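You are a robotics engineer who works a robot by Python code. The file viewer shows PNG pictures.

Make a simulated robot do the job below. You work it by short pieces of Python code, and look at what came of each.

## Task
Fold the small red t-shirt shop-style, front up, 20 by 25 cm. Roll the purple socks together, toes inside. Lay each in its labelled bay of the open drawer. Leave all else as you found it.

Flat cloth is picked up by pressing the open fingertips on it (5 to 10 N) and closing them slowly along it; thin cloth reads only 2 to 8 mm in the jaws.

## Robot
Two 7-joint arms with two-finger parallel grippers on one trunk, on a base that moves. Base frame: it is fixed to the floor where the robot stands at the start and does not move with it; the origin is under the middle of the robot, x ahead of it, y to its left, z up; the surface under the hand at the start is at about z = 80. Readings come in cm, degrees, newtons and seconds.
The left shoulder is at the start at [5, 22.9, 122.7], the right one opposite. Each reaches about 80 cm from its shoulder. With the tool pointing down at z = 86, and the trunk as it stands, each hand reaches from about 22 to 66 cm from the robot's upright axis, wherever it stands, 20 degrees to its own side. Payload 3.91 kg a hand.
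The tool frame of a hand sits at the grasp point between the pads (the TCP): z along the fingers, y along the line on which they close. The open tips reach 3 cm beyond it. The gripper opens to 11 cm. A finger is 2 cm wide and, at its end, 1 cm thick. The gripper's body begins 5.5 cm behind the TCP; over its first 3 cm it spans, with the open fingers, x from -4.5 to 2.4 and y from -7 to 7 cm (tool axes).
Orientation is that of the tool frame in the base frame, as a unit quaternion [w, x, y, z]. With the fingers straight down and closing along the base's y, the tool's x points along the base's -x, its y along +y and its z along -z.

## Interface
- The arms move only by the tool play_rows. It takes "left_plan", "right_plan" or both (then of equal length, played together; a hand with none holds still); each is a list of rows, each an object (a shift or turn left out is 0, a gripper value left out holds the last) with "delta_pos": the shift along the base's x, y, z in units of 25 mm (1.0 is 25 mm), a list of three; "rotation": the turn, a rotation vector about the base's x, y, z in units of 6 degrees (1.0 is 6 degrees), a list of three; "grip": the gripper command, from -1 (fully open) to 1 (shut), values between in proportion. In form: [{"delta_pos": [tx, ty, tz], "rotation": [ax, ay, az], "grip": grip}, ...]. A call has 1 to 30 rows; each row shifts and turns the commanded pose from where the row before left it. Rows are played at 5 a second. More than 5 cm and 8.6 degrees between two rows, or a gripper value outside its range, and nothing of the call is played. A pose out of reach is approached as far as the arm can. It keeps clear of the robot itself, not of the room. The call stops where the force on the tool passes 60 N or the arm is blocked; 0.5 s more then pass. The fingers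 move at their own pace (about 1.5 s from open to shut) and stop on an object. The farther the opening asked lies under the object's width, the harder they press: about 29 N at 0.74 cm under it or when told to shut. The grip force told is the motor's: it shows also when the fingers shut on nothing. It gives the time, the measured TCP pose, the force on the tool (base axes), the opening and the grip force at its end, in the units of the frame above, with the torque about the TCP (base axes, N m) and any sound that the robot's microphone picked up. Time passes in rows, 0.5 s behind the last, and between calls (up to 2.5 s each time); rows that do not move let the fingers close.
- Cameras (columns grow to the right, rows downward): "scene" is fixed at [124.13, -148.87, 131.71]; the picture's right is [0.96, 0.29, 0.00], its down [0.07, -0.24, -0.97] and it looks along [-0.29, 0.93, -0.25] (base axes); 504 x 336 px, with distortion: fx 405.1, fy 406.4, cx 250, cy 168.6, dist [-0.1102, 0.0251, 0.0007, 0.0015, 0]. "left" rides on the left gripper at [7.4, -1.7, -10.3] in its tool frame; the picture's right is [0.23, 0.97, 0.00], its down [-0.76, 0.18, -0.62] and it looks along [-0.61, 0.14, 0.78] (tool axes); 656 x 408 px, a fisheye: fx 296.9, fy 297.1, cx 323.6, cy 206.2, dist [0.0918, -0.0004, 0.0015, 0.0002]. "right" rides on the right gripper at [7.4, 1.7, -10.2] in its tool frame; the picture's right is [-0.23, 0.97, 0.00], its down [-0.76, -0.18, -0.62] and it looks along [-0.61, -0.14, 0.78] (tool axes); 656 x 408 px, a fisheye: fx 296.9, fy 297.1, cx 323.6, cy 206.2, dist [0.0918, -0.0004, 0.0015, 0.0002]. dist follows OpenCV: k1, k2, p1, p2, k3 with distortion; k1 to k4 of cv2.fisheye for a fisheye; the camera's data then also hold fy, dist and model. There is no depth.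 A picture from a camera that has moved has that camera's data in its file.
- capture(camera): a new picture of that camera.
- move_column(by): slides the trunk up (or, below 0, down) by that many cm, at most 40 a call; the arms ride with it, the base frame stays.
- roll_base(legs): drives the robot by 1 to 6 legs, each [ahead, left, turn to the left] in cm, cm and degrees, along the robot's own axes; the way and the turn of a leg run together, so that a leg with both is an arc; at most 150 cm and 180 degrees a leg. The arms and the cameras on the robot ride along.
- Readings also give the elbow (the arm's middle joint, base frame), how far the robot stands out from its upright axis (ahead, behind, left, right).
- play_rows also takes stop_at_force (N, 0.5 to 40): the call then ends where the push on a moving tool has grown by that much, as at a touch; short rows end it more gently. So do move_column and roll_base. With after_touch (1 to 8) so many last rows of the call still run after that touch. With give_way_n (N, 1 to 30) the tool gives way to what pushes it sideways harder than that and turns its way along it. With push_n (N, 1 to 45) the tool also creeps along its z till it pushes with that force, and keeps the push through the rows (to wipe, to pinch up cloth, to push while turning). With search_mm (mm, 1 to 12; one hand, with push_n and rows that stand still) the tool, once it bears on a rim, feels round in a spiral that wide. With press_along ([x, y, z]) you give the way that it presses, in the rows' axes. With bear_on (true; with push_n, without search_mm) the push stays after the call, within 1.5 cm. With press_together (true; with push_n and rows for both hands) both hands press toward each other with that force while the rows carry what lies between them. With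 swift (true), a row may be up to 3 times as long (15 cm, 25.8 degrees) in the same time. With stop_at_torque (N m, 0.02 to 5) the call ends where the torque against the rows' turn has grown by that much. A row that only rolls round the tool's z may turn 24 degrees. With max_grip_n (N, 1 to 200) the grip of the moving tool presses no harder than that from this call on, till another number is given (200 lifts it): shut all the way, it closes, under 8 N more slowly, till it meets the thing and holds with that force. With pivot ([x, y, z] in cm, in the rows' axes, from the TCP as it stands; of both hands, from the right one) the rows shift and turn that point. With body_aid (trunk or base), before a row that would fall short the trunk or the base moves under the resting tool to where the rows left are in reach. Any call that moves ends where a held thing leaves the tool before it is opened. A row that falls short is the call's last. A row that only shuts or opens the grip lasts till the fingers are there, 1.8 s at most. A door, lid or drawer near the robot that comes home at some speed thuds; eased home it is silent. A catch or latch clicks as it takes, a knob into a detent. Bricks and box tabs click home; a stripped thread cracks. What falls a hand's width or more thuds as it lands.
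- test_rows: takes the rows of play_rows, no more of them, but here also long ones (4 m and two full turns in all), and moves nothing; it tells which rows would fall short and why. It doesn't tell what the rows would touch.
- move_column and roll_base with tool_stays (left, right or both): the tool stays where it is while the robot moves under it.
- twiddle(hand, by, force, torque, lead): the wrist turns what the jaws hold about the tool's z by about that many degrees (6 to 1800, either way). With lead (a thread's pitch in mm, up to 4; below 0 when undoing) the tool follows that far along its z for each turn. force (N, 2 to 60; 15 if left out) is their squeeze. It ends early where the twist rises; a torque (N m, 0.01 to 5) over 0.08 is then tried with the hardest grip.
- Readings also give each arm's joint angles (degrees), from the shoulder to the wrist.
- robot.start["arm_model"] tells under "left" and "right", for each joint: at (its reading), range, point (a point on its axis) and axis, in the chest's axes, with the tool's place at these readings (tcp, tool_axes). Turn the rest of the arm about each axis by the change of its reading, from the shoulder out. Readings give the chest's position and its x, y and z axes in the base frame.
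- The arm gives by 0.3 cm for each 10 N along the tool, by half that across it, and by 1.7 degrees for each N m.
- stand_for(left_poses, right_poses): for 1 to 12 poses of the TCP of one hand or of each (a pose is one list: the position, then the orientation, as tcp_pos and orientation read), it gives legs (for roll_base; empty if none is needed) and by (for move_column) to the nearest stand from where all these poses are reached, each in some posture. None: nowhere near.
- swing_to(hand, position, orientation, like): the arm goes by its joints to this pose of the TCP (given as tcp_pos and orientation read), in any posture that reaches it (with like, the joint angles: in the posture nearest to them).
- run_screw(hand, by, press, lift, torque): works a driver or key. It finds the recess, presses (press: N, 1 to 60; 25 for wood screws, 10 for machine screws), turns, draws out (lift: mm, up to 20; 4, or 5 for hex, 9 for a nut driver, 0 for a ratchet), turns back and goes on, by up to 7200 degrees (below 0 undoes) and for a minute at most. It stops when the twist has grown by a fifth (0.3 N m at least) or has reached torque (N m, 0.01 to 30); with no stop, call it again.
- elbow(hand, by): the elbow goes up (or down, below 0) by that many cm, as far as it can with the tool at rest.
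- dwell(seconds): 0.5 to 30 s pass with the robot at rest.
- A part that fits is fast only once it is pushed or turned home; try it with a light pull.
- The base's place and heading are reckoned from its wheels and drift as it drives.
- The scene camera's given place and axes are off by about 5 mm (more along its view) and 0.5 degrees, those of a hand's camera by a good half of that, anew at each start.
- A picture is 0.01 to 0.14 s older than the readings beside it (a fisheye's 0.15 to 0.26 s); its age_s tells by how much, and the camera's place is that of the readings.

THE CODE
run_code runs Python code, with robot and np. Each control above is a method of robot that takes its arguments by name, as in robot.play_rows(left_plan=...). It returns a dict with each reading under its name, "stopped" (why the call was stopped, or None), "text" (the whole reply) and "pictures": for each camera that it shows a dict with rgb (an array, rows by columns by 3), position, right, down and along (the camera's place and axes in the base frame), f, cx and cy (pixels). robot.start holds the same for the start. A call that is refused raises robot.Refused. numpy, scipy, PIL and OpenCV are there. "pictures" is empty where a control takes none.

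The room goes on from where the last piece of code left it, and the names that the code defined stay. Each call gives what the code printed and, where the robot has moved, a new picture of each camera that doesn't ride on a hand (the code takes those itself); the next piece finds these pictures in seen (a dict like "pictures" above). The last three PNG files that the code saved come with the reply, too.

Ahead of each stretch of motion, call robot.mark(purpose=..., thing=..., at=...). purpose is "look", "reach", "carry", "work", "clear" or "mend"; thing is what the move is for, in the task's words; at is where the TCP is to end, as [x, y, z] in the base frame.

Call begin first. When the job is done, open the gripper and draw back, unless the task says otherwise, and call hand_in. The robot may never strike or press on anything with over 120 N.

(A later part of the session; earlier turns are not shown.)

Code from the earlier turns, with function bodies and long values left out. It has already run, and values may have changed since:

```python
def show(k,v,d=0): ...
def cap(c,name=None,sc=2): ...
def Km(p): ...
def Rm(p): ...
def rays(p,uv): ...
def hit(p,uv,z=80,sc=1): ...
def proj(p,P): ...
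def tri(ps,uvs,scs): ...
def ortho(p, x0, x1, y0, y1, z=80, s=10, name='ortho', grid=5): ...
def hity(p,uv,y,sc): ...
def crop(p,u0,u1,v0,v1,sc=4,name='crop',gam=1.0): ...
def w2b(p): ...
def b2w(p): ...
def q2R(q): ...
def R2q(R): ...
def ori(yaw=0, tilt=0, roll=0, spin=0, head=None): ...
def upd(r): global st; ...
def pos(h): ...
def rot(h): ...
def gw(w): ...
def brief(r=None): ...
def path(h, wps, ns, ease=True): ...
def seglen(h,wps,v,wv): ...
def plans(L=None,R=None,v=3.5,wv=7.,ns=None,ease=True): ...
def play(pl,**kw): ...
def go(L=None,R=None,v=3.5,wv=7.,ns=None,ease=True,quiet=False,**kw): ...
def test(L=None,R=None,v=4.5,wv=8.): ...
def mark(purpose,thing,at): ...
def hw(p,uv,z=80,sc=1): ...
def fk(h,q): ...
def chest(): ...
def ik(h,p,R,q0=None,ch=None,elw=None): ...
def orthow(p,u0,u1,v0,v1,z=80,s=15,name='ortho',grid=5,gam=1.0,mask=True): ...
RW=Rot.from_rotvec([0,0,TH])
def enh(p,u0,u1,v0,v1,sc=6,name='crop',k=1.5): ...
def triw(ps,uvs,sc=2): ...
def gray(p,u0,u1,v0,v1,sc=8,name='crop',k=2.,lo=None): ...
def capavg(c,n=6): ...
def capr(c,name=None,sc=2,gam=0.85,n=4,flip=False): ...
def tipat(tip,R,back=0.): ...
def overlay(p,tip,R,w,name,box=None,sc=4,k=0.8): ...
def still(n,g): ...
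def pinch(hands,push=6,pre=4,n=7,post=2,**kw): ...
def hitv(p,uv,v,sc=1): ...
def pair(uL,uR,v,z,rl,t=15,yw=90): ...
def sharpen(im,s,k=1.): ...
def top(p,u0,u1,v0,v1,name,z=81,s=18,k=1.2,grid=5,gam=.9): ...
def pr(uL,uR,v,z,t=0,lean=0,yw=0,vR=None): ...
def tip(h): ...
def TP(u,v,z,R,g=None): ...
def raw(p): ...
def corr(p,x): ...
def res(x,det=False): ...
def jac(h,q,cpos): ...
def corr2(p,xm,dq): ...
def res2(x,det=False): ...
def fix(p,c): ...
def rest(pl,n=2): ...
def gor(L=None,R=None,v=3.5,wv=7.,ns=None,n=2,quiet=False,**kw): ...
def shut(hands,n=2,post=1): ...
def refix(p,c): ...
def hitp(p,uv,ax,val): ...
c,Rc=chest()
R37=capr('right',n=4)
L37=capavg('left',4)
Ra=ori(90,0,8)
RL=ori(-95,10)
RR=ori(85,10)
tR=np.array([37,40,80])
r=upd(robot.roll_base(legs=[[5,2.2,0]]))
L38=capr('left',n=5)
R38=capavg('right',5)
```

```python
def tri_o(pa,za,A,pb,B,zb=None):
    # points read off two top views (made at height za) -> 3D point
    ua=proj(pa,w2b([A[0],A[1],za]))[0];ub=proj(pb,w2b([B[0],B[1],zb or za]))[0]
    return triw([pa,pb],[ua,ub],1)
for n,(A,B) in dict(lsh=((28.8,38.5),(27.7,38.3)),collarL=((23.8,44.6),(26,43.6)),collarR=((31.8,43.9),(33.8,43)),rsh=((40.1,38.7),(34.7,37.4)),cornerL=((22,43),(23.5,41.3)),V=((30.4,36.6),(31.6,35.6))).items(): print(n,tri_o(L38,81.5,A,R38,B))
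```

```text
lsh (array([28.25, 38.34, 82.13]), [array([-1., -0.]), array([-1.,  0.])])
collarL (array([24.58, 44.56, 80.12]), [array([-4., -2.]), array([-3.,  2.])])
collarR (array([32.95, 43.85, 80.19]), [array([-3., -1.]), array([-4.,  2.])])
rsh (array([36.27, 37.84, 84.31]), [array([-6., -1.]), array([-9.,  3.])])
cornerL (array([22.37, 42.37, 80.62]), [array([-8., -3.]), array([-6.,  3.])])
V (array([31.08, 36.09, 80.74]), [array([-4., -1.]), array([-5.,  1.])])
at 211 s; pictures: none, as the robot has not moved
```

```python
RL=ori(-122,5);tL=np.array([26.7,38.9,81.2])
mark('mend','red t-shirt left shoulder',tipat(tL,RL))
go(L=[(tipat(tL,RL,4),RL,gw(3.4)),(tipat(tL,RL,0),RL,gw(3.4))],v=2.2,quiet=True)
shut(['left'])
gor(L=[TP(25.6,39.1,83.2,RL)],ns=[2],n=1)
L39=capr('left',n=3);R39=capavg('right',4);top(R39,14,44,22,50,'b',z=81.5,s=30,grid=1)
```

```text
left [26.44 38.99 84.26] z-axis [ 0.08 -0.04 -1.  ] F [0.9, 2.2, -1.5] w 0.21 gf 29.4 q [ 67   8 -86  51  77 -75 -78] el [  5.72  17.99 110.78]
right [39.4  37.95 95.97] z-axis [-0.17  0.01 -0.99] F [0.7, -1.9, -1.5] w 5.97 gf 0.1 q [ 76  23 -83  75  83 -80 -36] el [ 64.36  17.02 116.01]
t 214.5 base [ 30.14 -16.14] -0.9 chest z 122.74
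  > left joints allow a turn about the tool's z of: [90.0, -250.0]
left [25.38 39.3  86.21] z-axis [ 0.07 -0.04 -1.  ] F [1.0, 2.4, -1.8] w 0.21 gf 29.0 q [ 69  11 -87  54  79 -76 -78] el [  4.42  18.34 111.99]
right [39.41 37.96 95.96] z-axis [-0.17  0.01 -0.99] F [0.7, -2.0, -1.4] w 5.97 gf 0.0 q [ 76  23 -83  74  83 -80 -36] el [ 64.33  17.   116.1 ]
t 215.6 base [ 30.14 -16.14] -0.9 chest z 122.79
  > left joints allow a turn about the tool's z of: [90.0, -250.0]
at 216 s; pictures: scene, left.png, b.png
```

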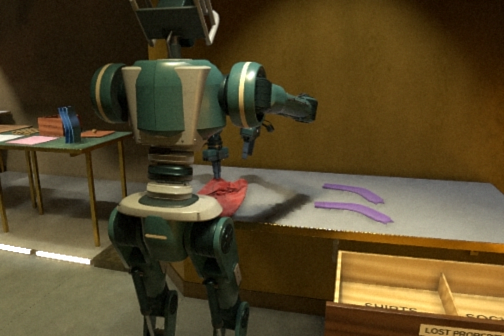

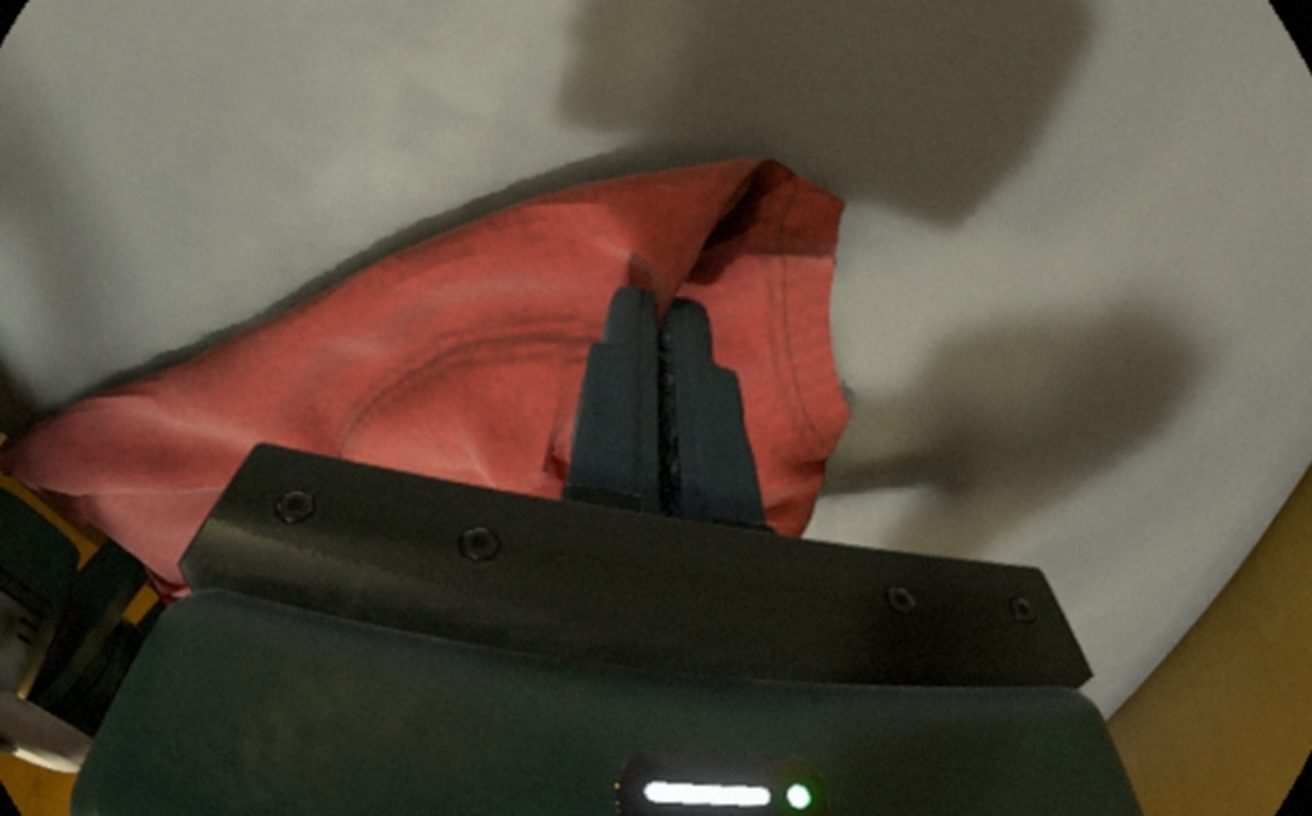

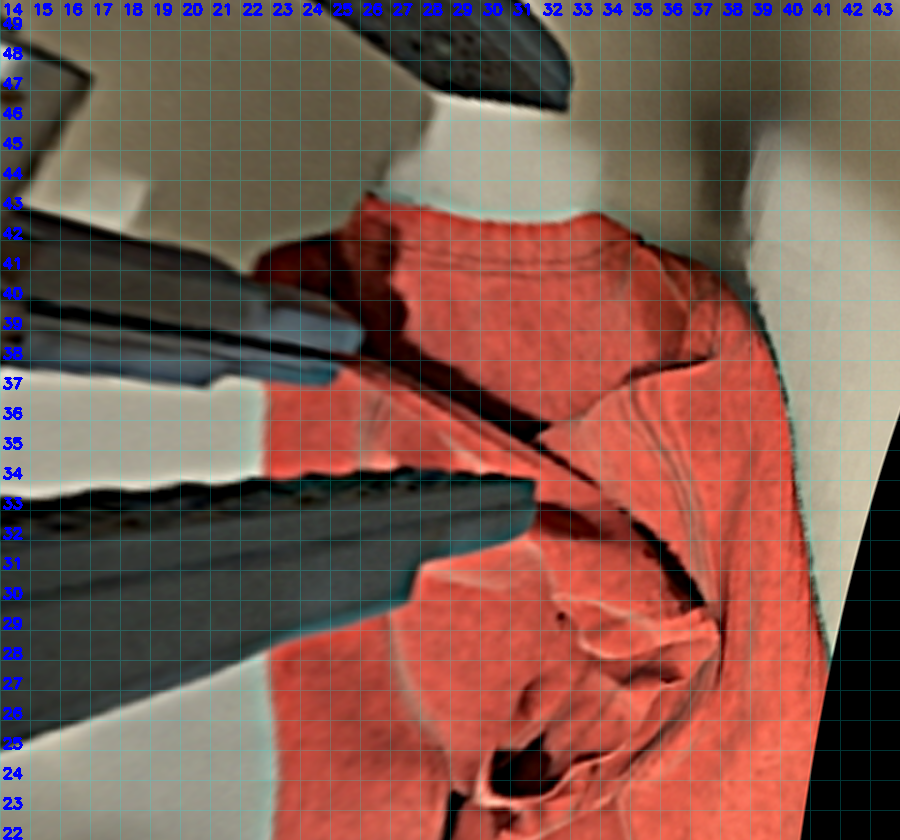

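```python
gor(L=[TP(23.0,39.2,83.0,RL),TP(22.3,39.2,81.7,RL)],ns=[3,2],n=1)
L40=capr('left',n=3);R40=capavg('right',4);top(R40,14,44,22,50,'b',z=81.2,s=30,grid=1);top(L40,14,44,22,50,'a',z=81.0,s=30,grid=1)
```

```text
left [22.07 39.26 84.61] z-axis [ 0.08 -0.04 -1.  ] F [1.1, 2.4, -1.5] w 0.21 gf 29.2 q [ 68  15 -86  56  78 -75 -80] el [  2.2   17.67 111.31]
right [39.4  37.95 95.97] z-axis [-0.17  0.01 -0.99] F [0.6, -2.1, -1.4] w 5.97 gf 0.0 q [ 76  23 -83  75  83 -80 -36] el [ 64.33  17.   116.1 ]
t 216.9 base [ 30.14 -16.14] -0.9 chest z 122.79
  > left joints allow a turn about the tool's z of: [90.0, -260.0]
at 217 s; pictures: scene, left.png, b.png, a.png
```

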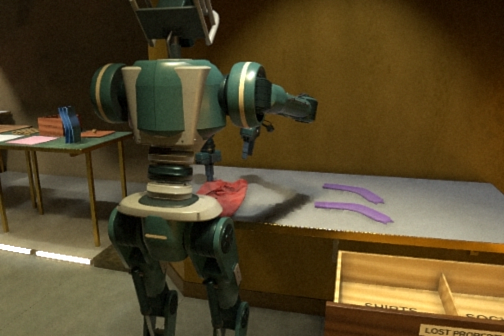

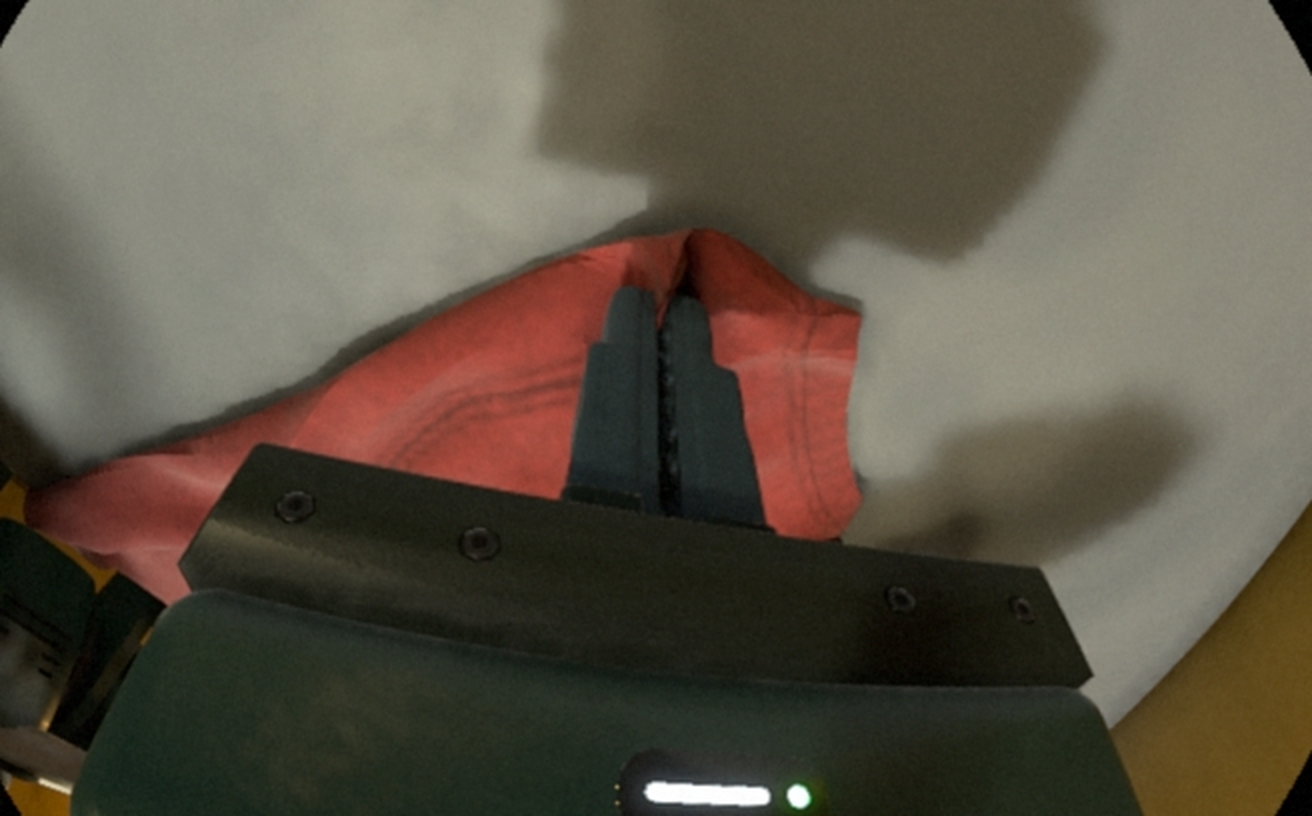

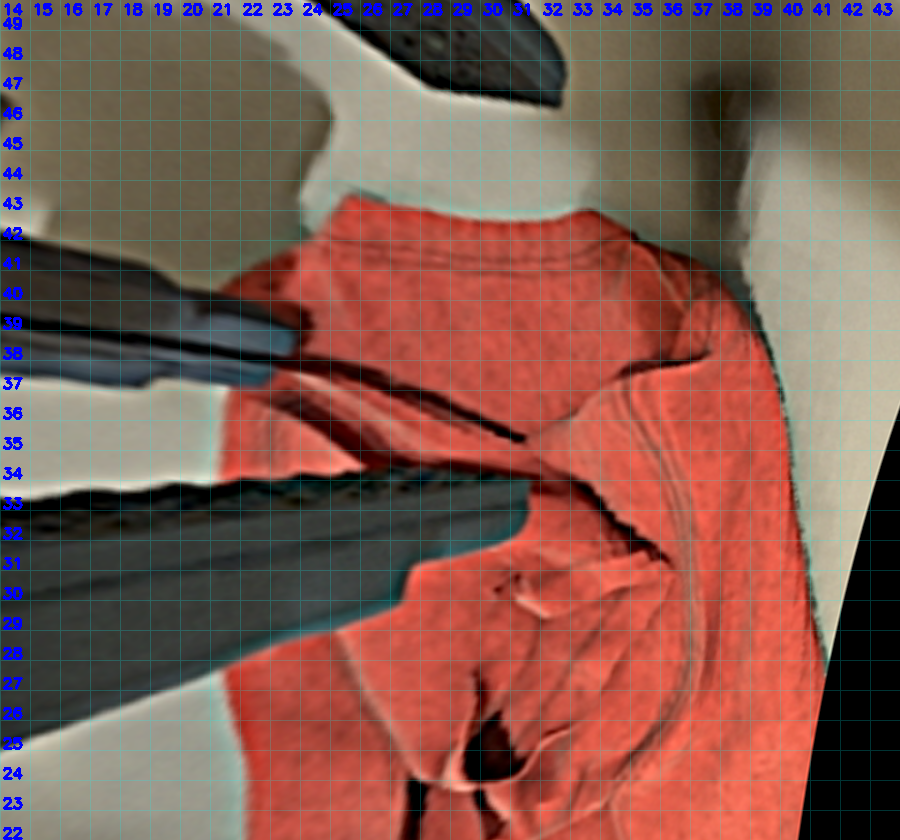

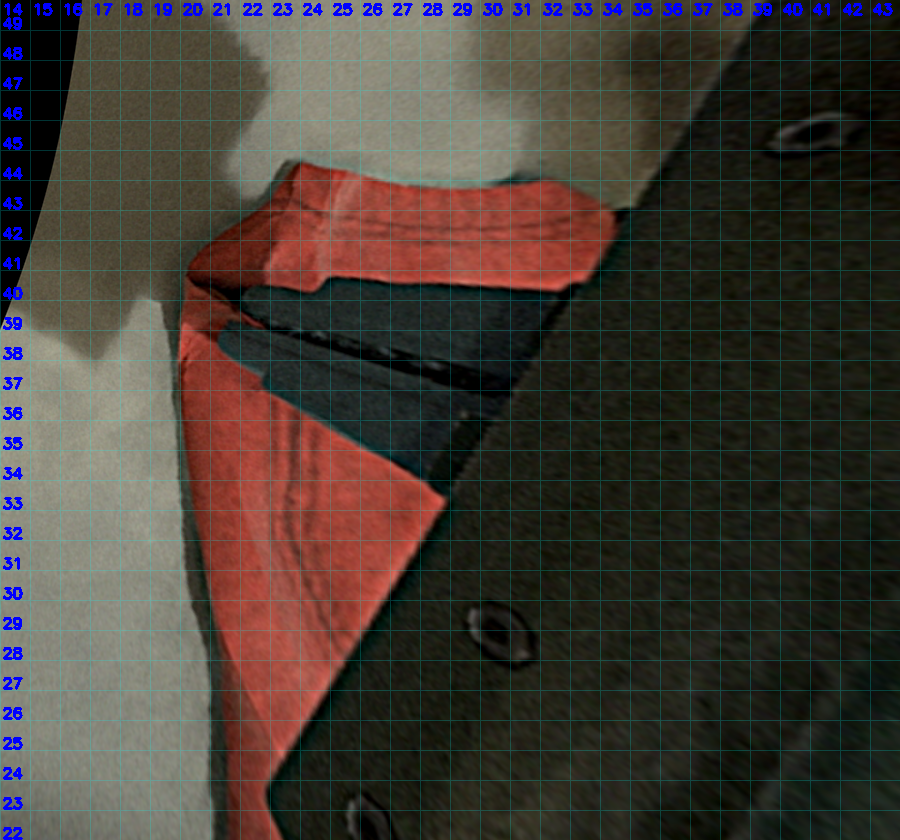

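```python
go(L=[TP(22.3,39.3,82.3,RL,gw(3))],ns=[2],quiet=True)
RL=ori(-82,8);RR=ori(72,8)
tL=np.array([22.3,40.4,80]);tR=np.array([37.0,39.4,80])
mark('reach','red t-shirt shoulders',tipat(tL,RL))
gor(L=[TP(22.2,39.8,84.5,ori(-112,6),gw(4.2)),(tipat(tL,RL,5),RL,gw(5.2))],R=[TP(37.5,38.5,90,ori(80,9),gw(5.5)),(tipat(tR,RR,5.5),RR,gw(5.2))],ns=[2,5],n=1)
L41=capavg('left',3);R41=capavg('right',3);overlay(L41,tL,RL,5.2,'a');overlay(R41,tR,RR,5.2,'b')
```

```text
left [21.15 40.21 87.9 ] z-axis [ 0.14  0.02 -0.99] F [0.9, 1.8, -1.4] w 5.13 gf 0.0 q [ 68  21 -82  64  77 -74 -39] el [ -0.74  17.33 112.02]
right [38.08 39.07 88.43] z-axis [-0.14  0.04 -0.99] F [0.9, -1.8, -1.5] w 5.13 gf 0.1 q [ 70  17 -85  65  77 -74 -25] el [ 61.24  16.99 112.49]
t 219.5 base [ 30.14 -16.14] -0.9 chest z 122.68
  > left joints allow a turn about the tool's z of: [130.0, -210.0]
  > right joints allow a turn about the tool's z of: [200.0, -140.0]
at 220 s; pictures: scene, a.png, b.png
```

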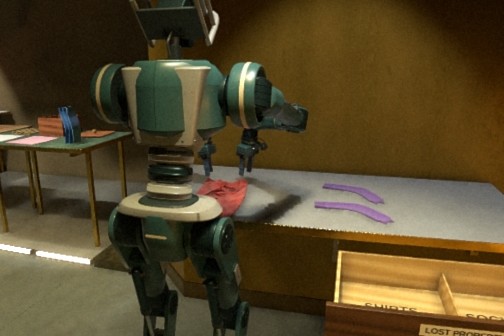

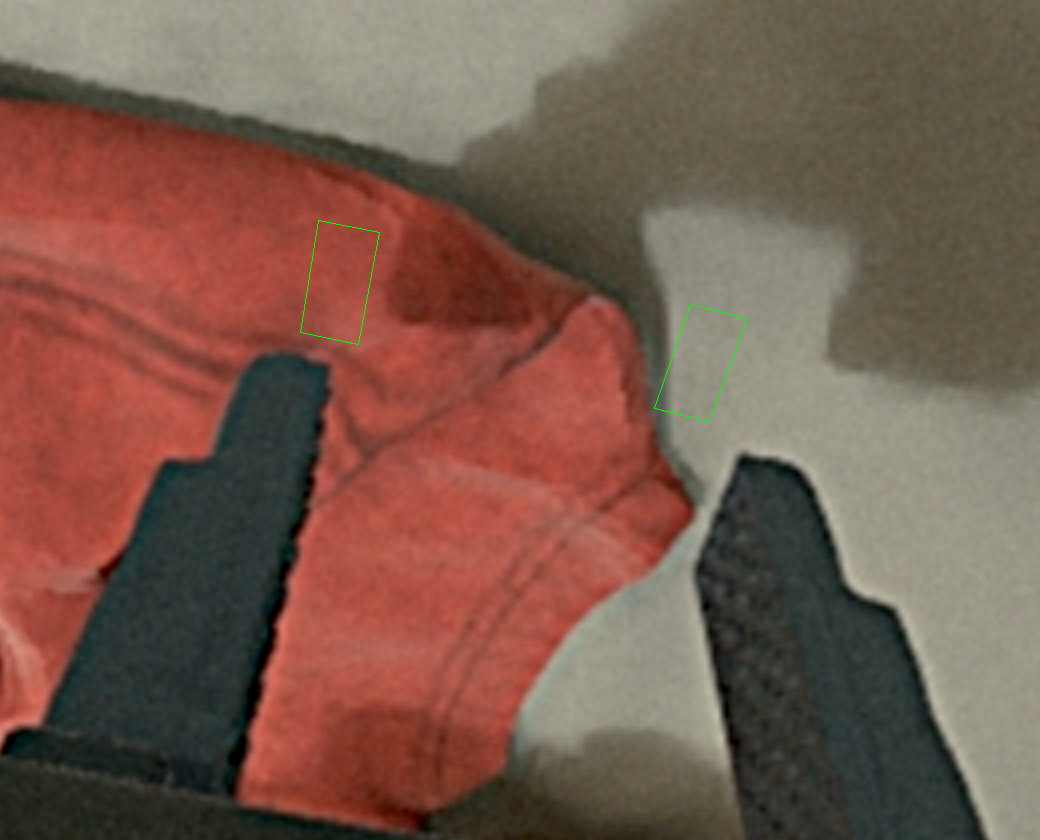

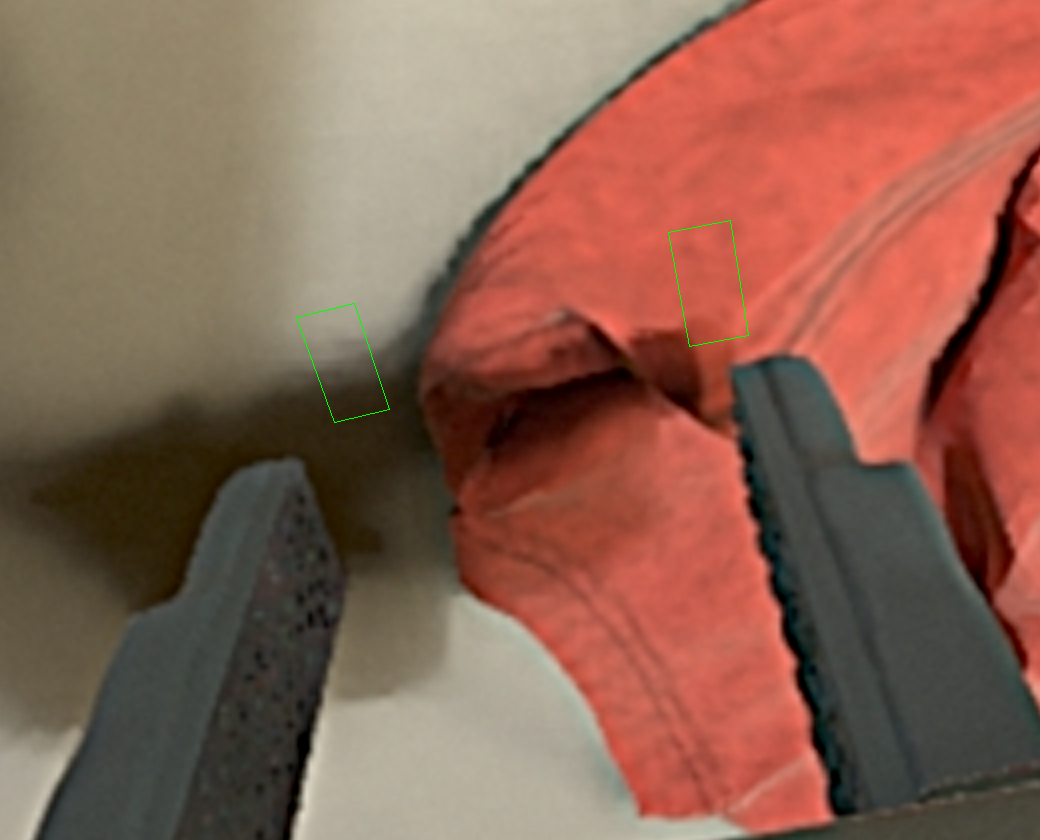

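```python
tL=np.array([22.6,40.5,80]);tR=np.array([36.7,39.2,80])
go(L=[(tipat(tL,RL,1.0),RL)],R=[(tipat(tR,RR,1.2),RR)],ns=[4],quiet=True)
pinch(['left','right'],push=6,pre=2,n=3,post=2)
def pr2(uL,uR,v,z,rl,dv=1.1,t=8):
    a=ori(-84,t,rl);b=ori(78,t,-rl)
    return TP(uL,v+dv/2,z,a),TP(uR,v-dv/2,z,b)
seq=[pr2(22.6,36.7,39.6,82,0),pr2(22.4,36.9,38,86,0),pr2(22.3,37,33.5,93,0),pr2(22.3,37,29,97.5,0)]
Lw=[s[0] for s in seq];Rw=[s[1] for s in seq]
r=test(Lw,Rw)
if 'every row' in r['text']:
    mark('work','red t-shirt',Lw[-1][0])
    gor(L=Lw,R=Rw,v=2.4,n=1)
    L42=capr('left',n=3);R42=capr('right',n=3)
```

```text
left [22.22 40.38 83.9 ] z-axis [ 0.14  0.02 -0.99] F [1.1, 0.1, 5.9] w 0.66 gf 6.4 q [ 65  16 -83  55  76 -71 -42] el [  1.86  17.19 110.09]
right [37.   39.06 83.19] z-axis [-0.13  0.04 -0.99] F [0.7, -3.6, 6.5] w 0.54 gf 20.3 q [ 65  12 -86  56  74 -69 -28] el [ 58.59  16.51 109.9 ]
t 227.9 base [ 30.14 -16.14] -0.9 chest z 122.67
  > left joints allow a turn about the tool's z of: [130.0, -220.0]
  > right joints allow a turn about the tool's z of: [230.0, -140.0]
every row is in reach
left [21.79 29.57 99.98] z-axis [ 0.14  0.02 -0.99] F [1.2, 1.8, -1.6] w 0.57 gf 2.8 q [ 75  34 -78 102  81 -88 -17] el [ -7.52  15.67 116.18]
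right [ 37.56  28.38 100.05] z-axis [-0.14  0.03 -0.99] F [0.3, -1.7, -1.8] w 0.51 gf 20.2 q [ 77  29 -80 102  80 -87  -8] el [ 67.56  15.75 116.5 ]
t 230.4 base [ 30.14 -16.14] -0.9 chest z 122.61
  > left joints allow a turn about the tool's z of: [150.0, -190.0]
  > right joints allow a turn about the tool's z of: [180.0, -160.0]
at 231 s; pictures: scene, left.png, right.png
```

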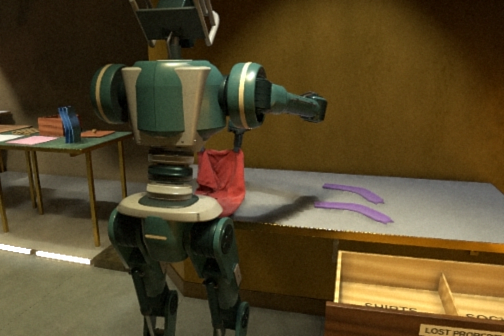

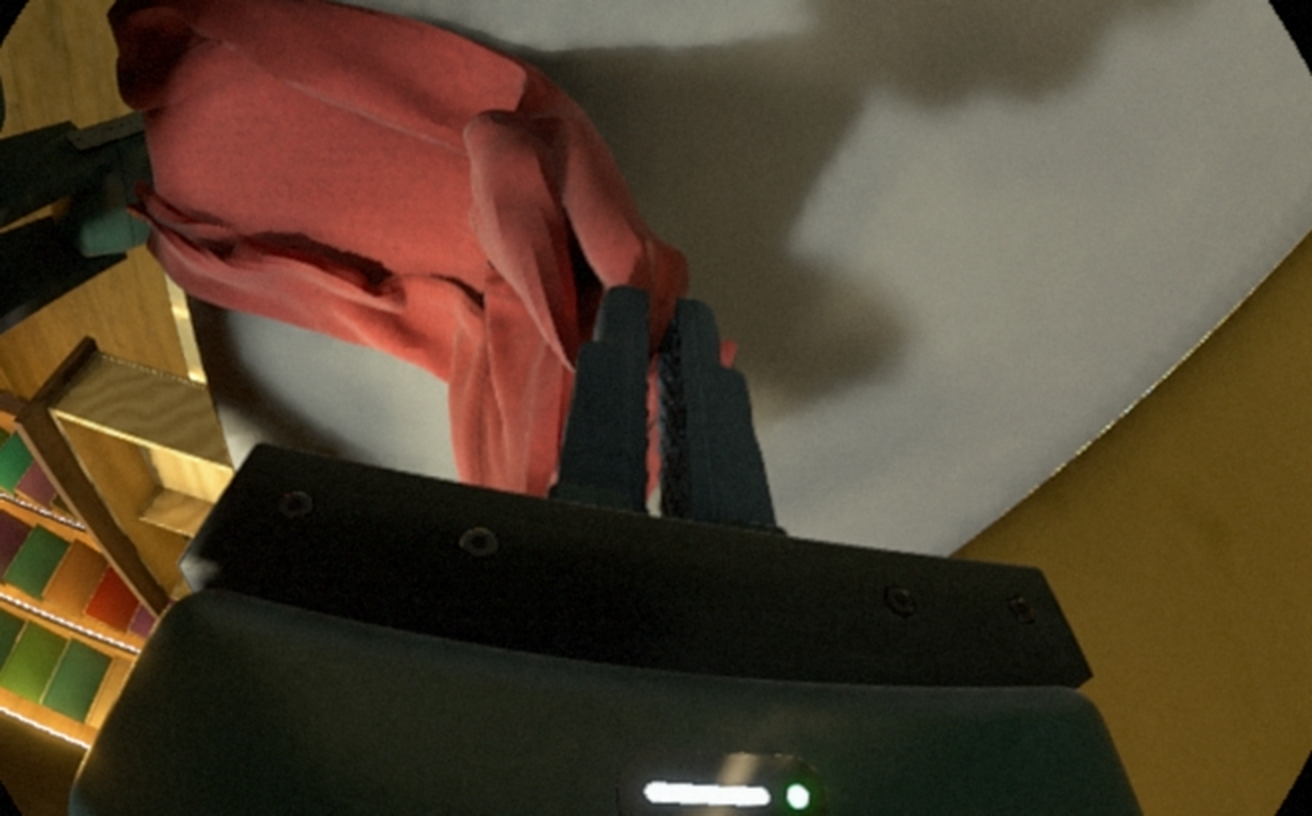

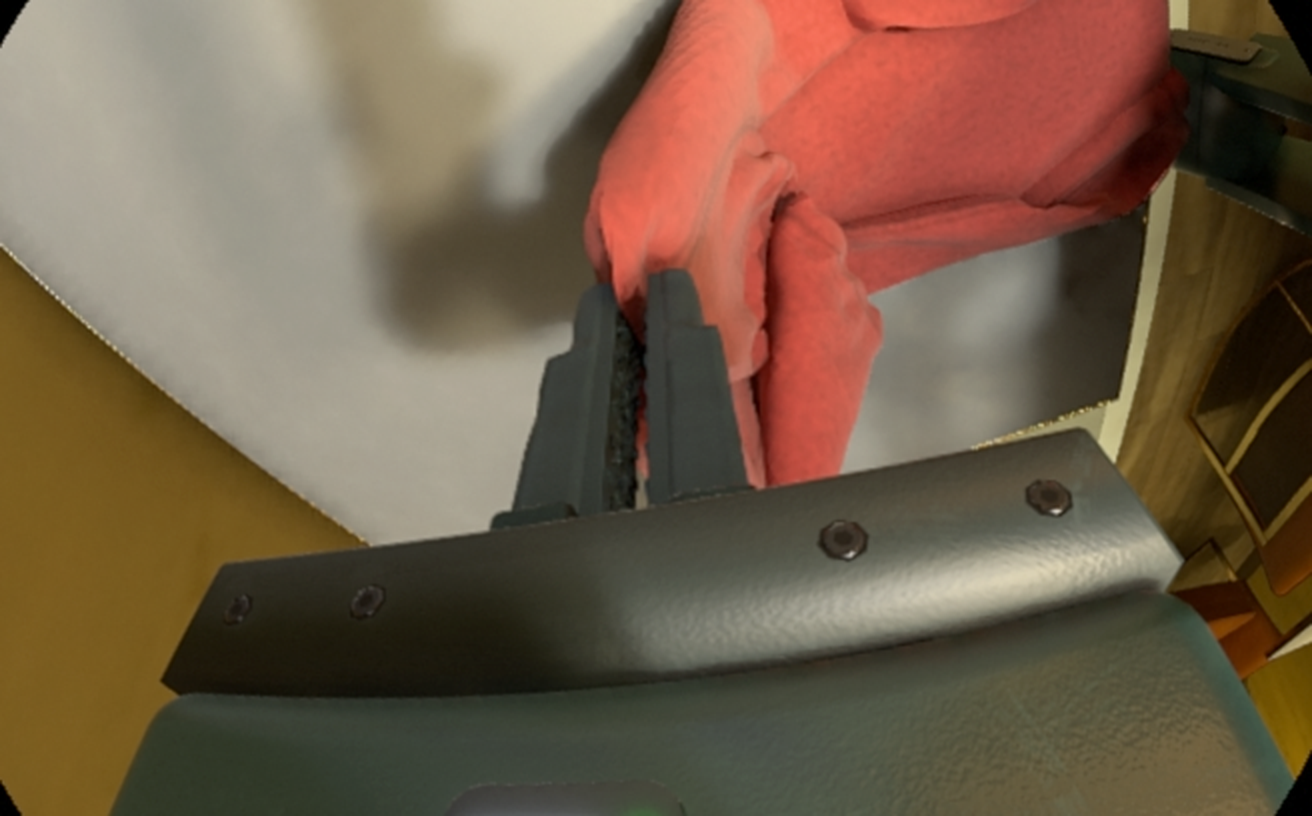

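```python
mark('work','red t-shirt',[25,-3,85])
r=upd(robot.roll_base(legs=[[-18,-2.2,0]]));print(r['stopped'],tip('left'),tip('right'))
seq=[pr2(24.8,39.5,5.5,92,12),pr2(25,39.6,1,87,24),pr2(25,39.6,-2.0,83.0,32)]
Lw=[s[0] for s in seq];Rw=[s[1] for s in seq]
r=test(Lw,Rw)
if 'every row' in r['text']:
    gor(L=Lw,R=Rw,v=2.2,wv=5,n=1)
    L43=capr('left',n=3);R43=capr('right',n=3)
    top(L43,14,50,-10,26,'a',z=81.5,s=24,grid=1)
```

```text
None [24.31 11.28 97.01] [39.22 10.02 97.07]
every row is in reach
left [24.72 -3.05 85.52] z-axis [ 0.09  0.53 -0.84] F [1.4, 2.0, -2.1] w 0.57 gf 3.4 q [  52   35 -105  130   10  -87   19] el [ -6.18  -8.04 106.09]
right [39.76 -4.11 85.45] z-axis [-0.03  0.54 -0.84] F [-1.2, -2.1, -1.7] w 0.51 gf 19.4 q [  56   28 -110  128   12  -92   28] el [ 69.1   -7.16 106.21]
t 236.7 base [ 32.48 -34.02] -1.2 chest z 122.59
  > left joints allow a turn about the tool's z of: [230.0, -210.0]
  > right joints allow a turn about the tool's z of: [200.0, -240.0]
at 237 s; pictures: scene, left.png, right.png, a.png
```

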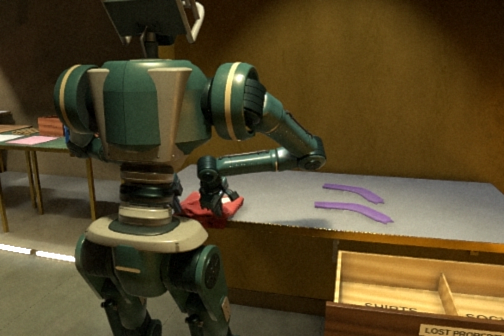

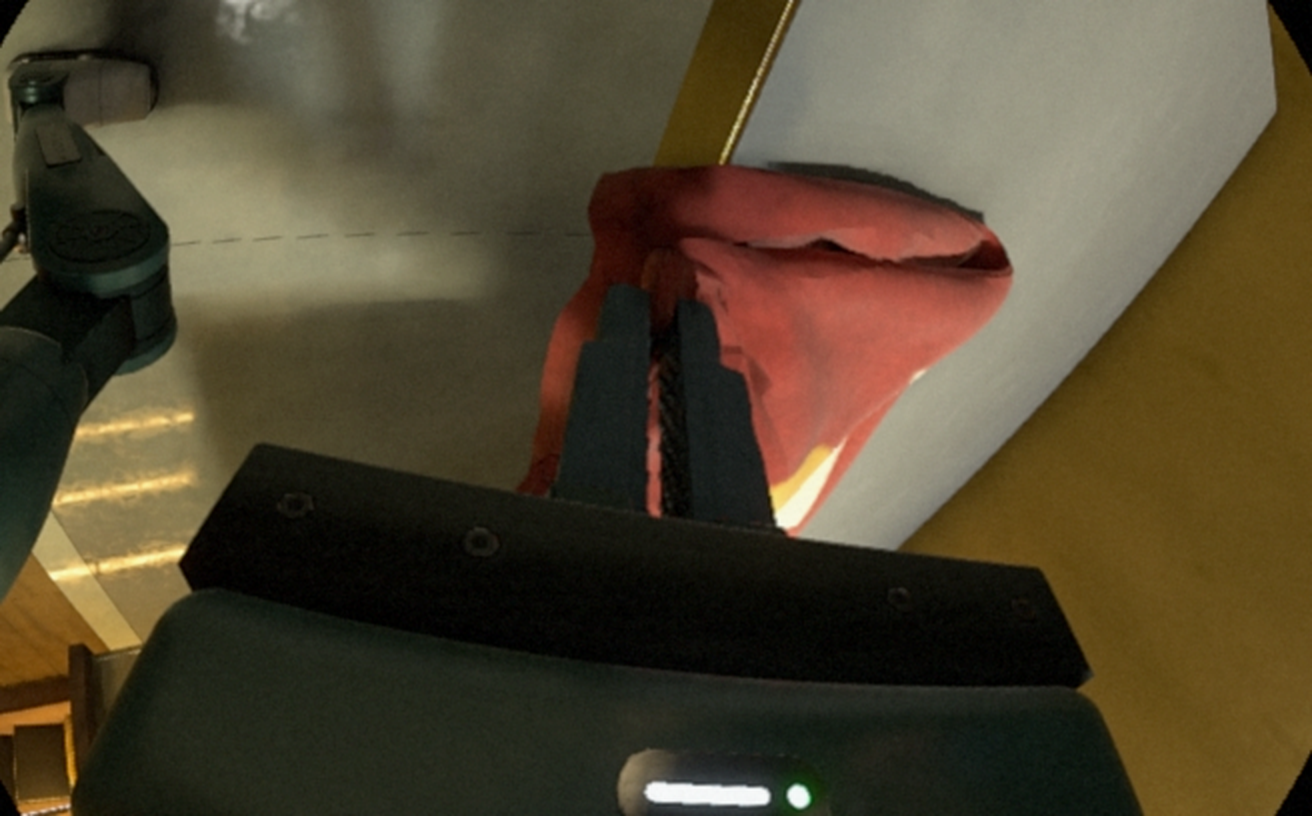

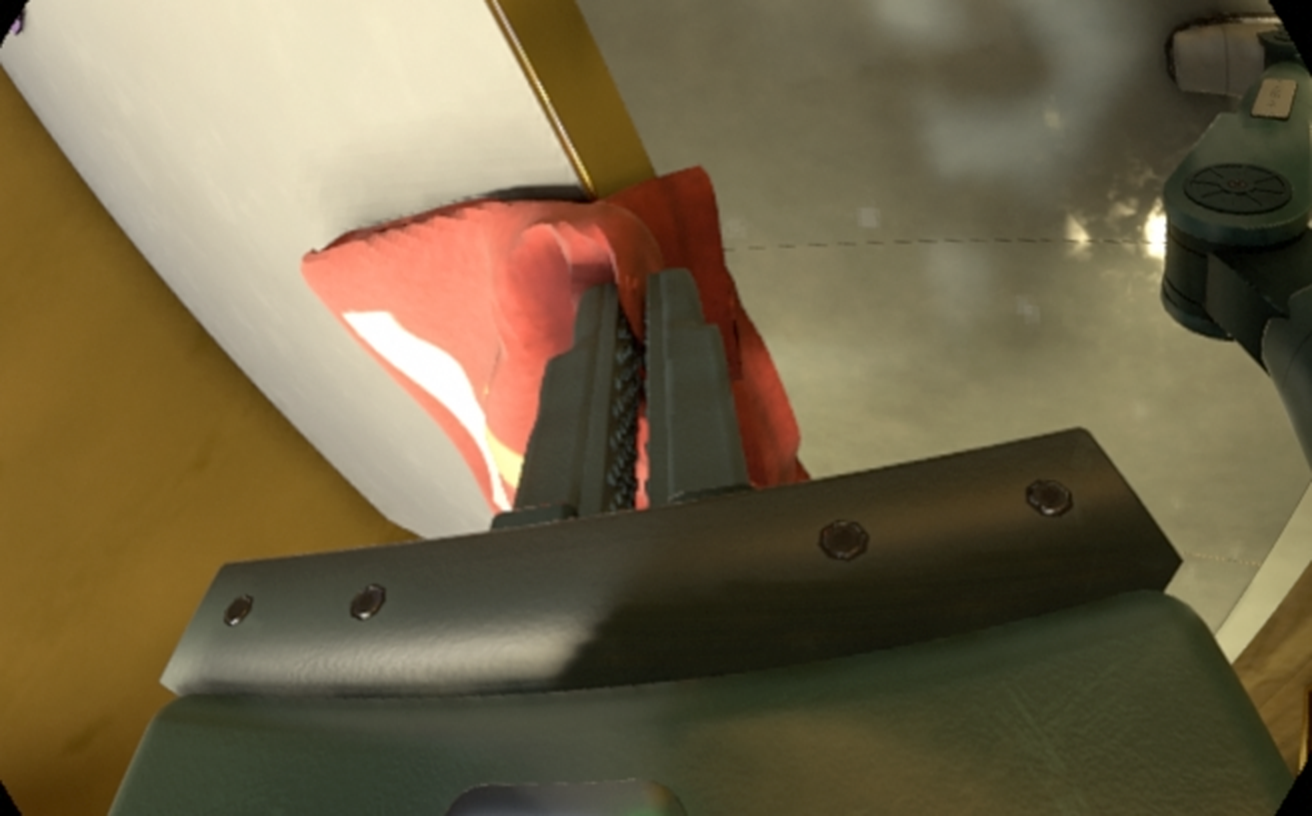

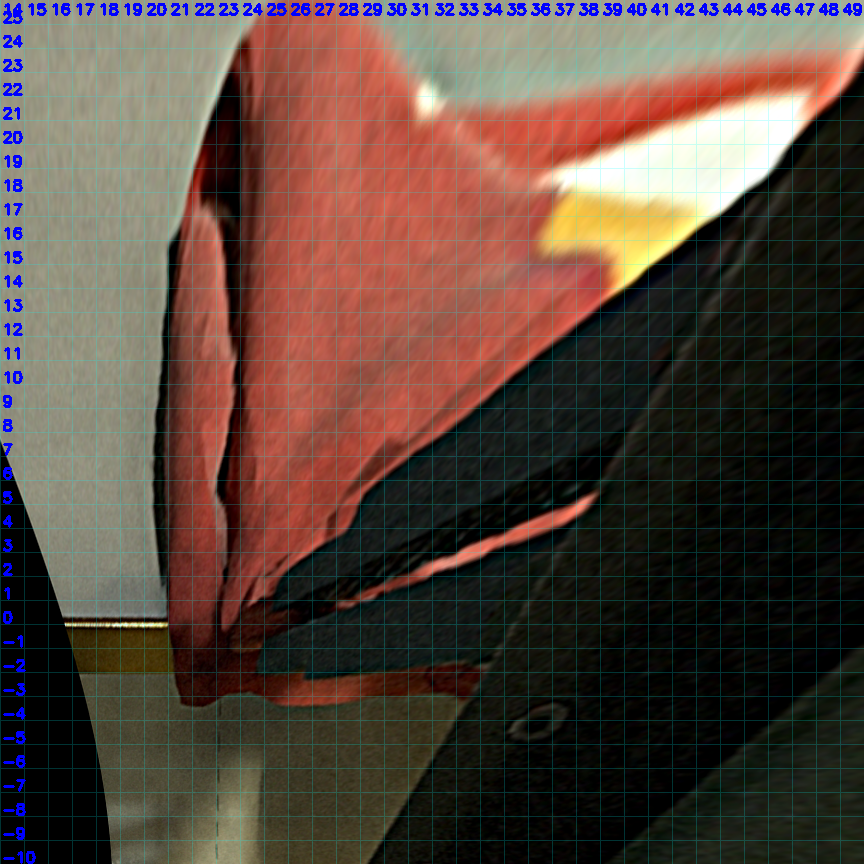

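```python
def h2(p,uv,ax,val): return hitp(p,(np.array(uv,float).reshape(-1,2)+.5)/2-.5,ax,val)
print('edge',h2(L43,[(724,160),(790,5)],2,80),h2(R43,[(588,190),(490,5)],2,80))
for u in (21.5,22.5): print('L fold',u,h2(L43,[(1012,270),(985,225),(1003,245),(603,175),(683,243)],0,u).round(1).tolist())
for u in (42.5,41.5): print('R fold',u,h2(R43,[(303,260),(318,250),(700,167),(600,200)],0,u).round(1).tolist())
print(tip('left'),tip('right'))
S43=capavg('scene',6);enh(S43,160,270,175,235,9,'a',.6)
print(hitp(S43,[(244,199),(241,205),(228,220)],0,42.5))
```

```text
edge [[21.45  1.52 80.  ]
 [16.84  1.5  80.  ]] [[42.06  0.04 80.  ]
 [47.74  0.07 80.  ]]
L fold 21.5 [[21.5, 12.6, 85.1], [21.5, 16.4, 81.6], [21.5, 15.4, 83.3], [21.5, -3.4, 81.7], [21.5, -3.0, 84.5]]
L fold 22.5 [[22.5, 17.3, 83.6], [22.5, 21.9, 79.5], [22.5, 20.6, 81.4], [22.5, -1.9, 79.5], [22.5, -1.5, 82.9]]
R fold 42.5 [[42.5, 23.8, 79.7], [42.5, 22.9, 78.9], [42.5, -4.7, 81.2], [42.5, -2.2, 82.0]]
R fold 41.5 [[41.5, 32.6, 76.6], [41.5, 31.5, 75.6], [41.5, -2.8, 78.5], [41.5, 0.2, 79.5]]
[24.98 -1.45 83.  ] [39.68 -2.49 82.92]
[[42.5  18.71 81.8 ]
 [42.5  14.37 80.89]
 [42.5  -2.02 81.27]]
at 237 s; pictures: a.png
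```

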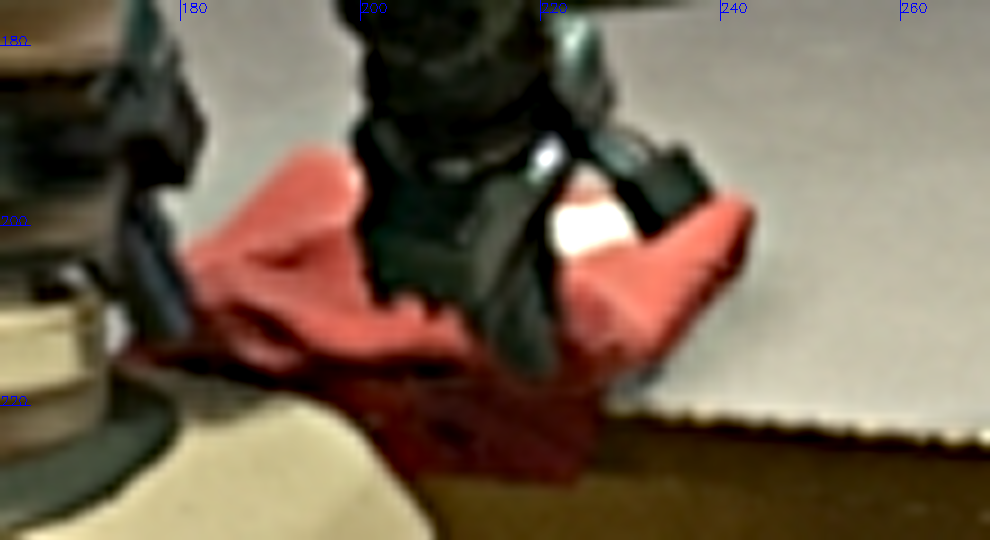

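```python
a,b=pr2(24.3,39.0,-2.1,82.0,34)
go(L=[a],R=[b],ns=[3],quiet=True)
a,b=pr2(24.3,39.0,-2.4,82.3,34)
go(L=[(a[0],a[1],gw(2.6))],R=[(b[0],b[1],gw(2.6))],ns=[3],quiet=True)
a,b=pr2(23.8,39.5,-4.0,86.5,26)
Lw=[(a[0],a[1],gw(3)),([20,-1,98],ori(-60,3,8),gw(7)),([21,2,103],ori(-40,0),-1)]
Rw=[(b[0],b[1],gw(3)),([44,-1,98],ori(60,3,-8),gw(7)),([45,2,103],ori(40,0),-1)]
r=test(Lw,Rw)
if 'every row' in r['text']:
    mark('clear','red t-shirt',[21,2,103])
    gor(L=Lw,R=Rw,v=3,n=2)
    L44=capr('left',n=6);R44=capavg('right',6);top(L44,14,50,-12,26,'a',z=81.5,s=24,grid=2);top(R44,14,50,-12,26,'b',z=81.5,s=24,grid=2)
```

```text
every row is in reach
left [ 20.99   1.98 103.01] z-axis [-0.    0.01 -1.  ] F [0.5, 0.9, -0.3] w 10.95 gf 0.1 q [  74   39  -74  123   82 -101   42] el [ -7.86  -4.23 116.41]
right [ 44.97   1.94 103.07] z-axis [-0.01 -0.   -1.  ] F [0.6, -1.4, -1.7] w 10.95 gf 0.0 q [  74   38  -74  121   83 -101   40] el [ 73.68  -5.4  116.3 ]
t 242.0 base [ 32.48 -34.02] -1.2 chest z 122.71
  > left joints allow a turn about the tool's z of: [210.0, -130.0]
  > right joints allow a turn about the tool's z of: [130.0, -210.0]
at 242 s; pictures: scene, left.png, a.png, b.png
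```

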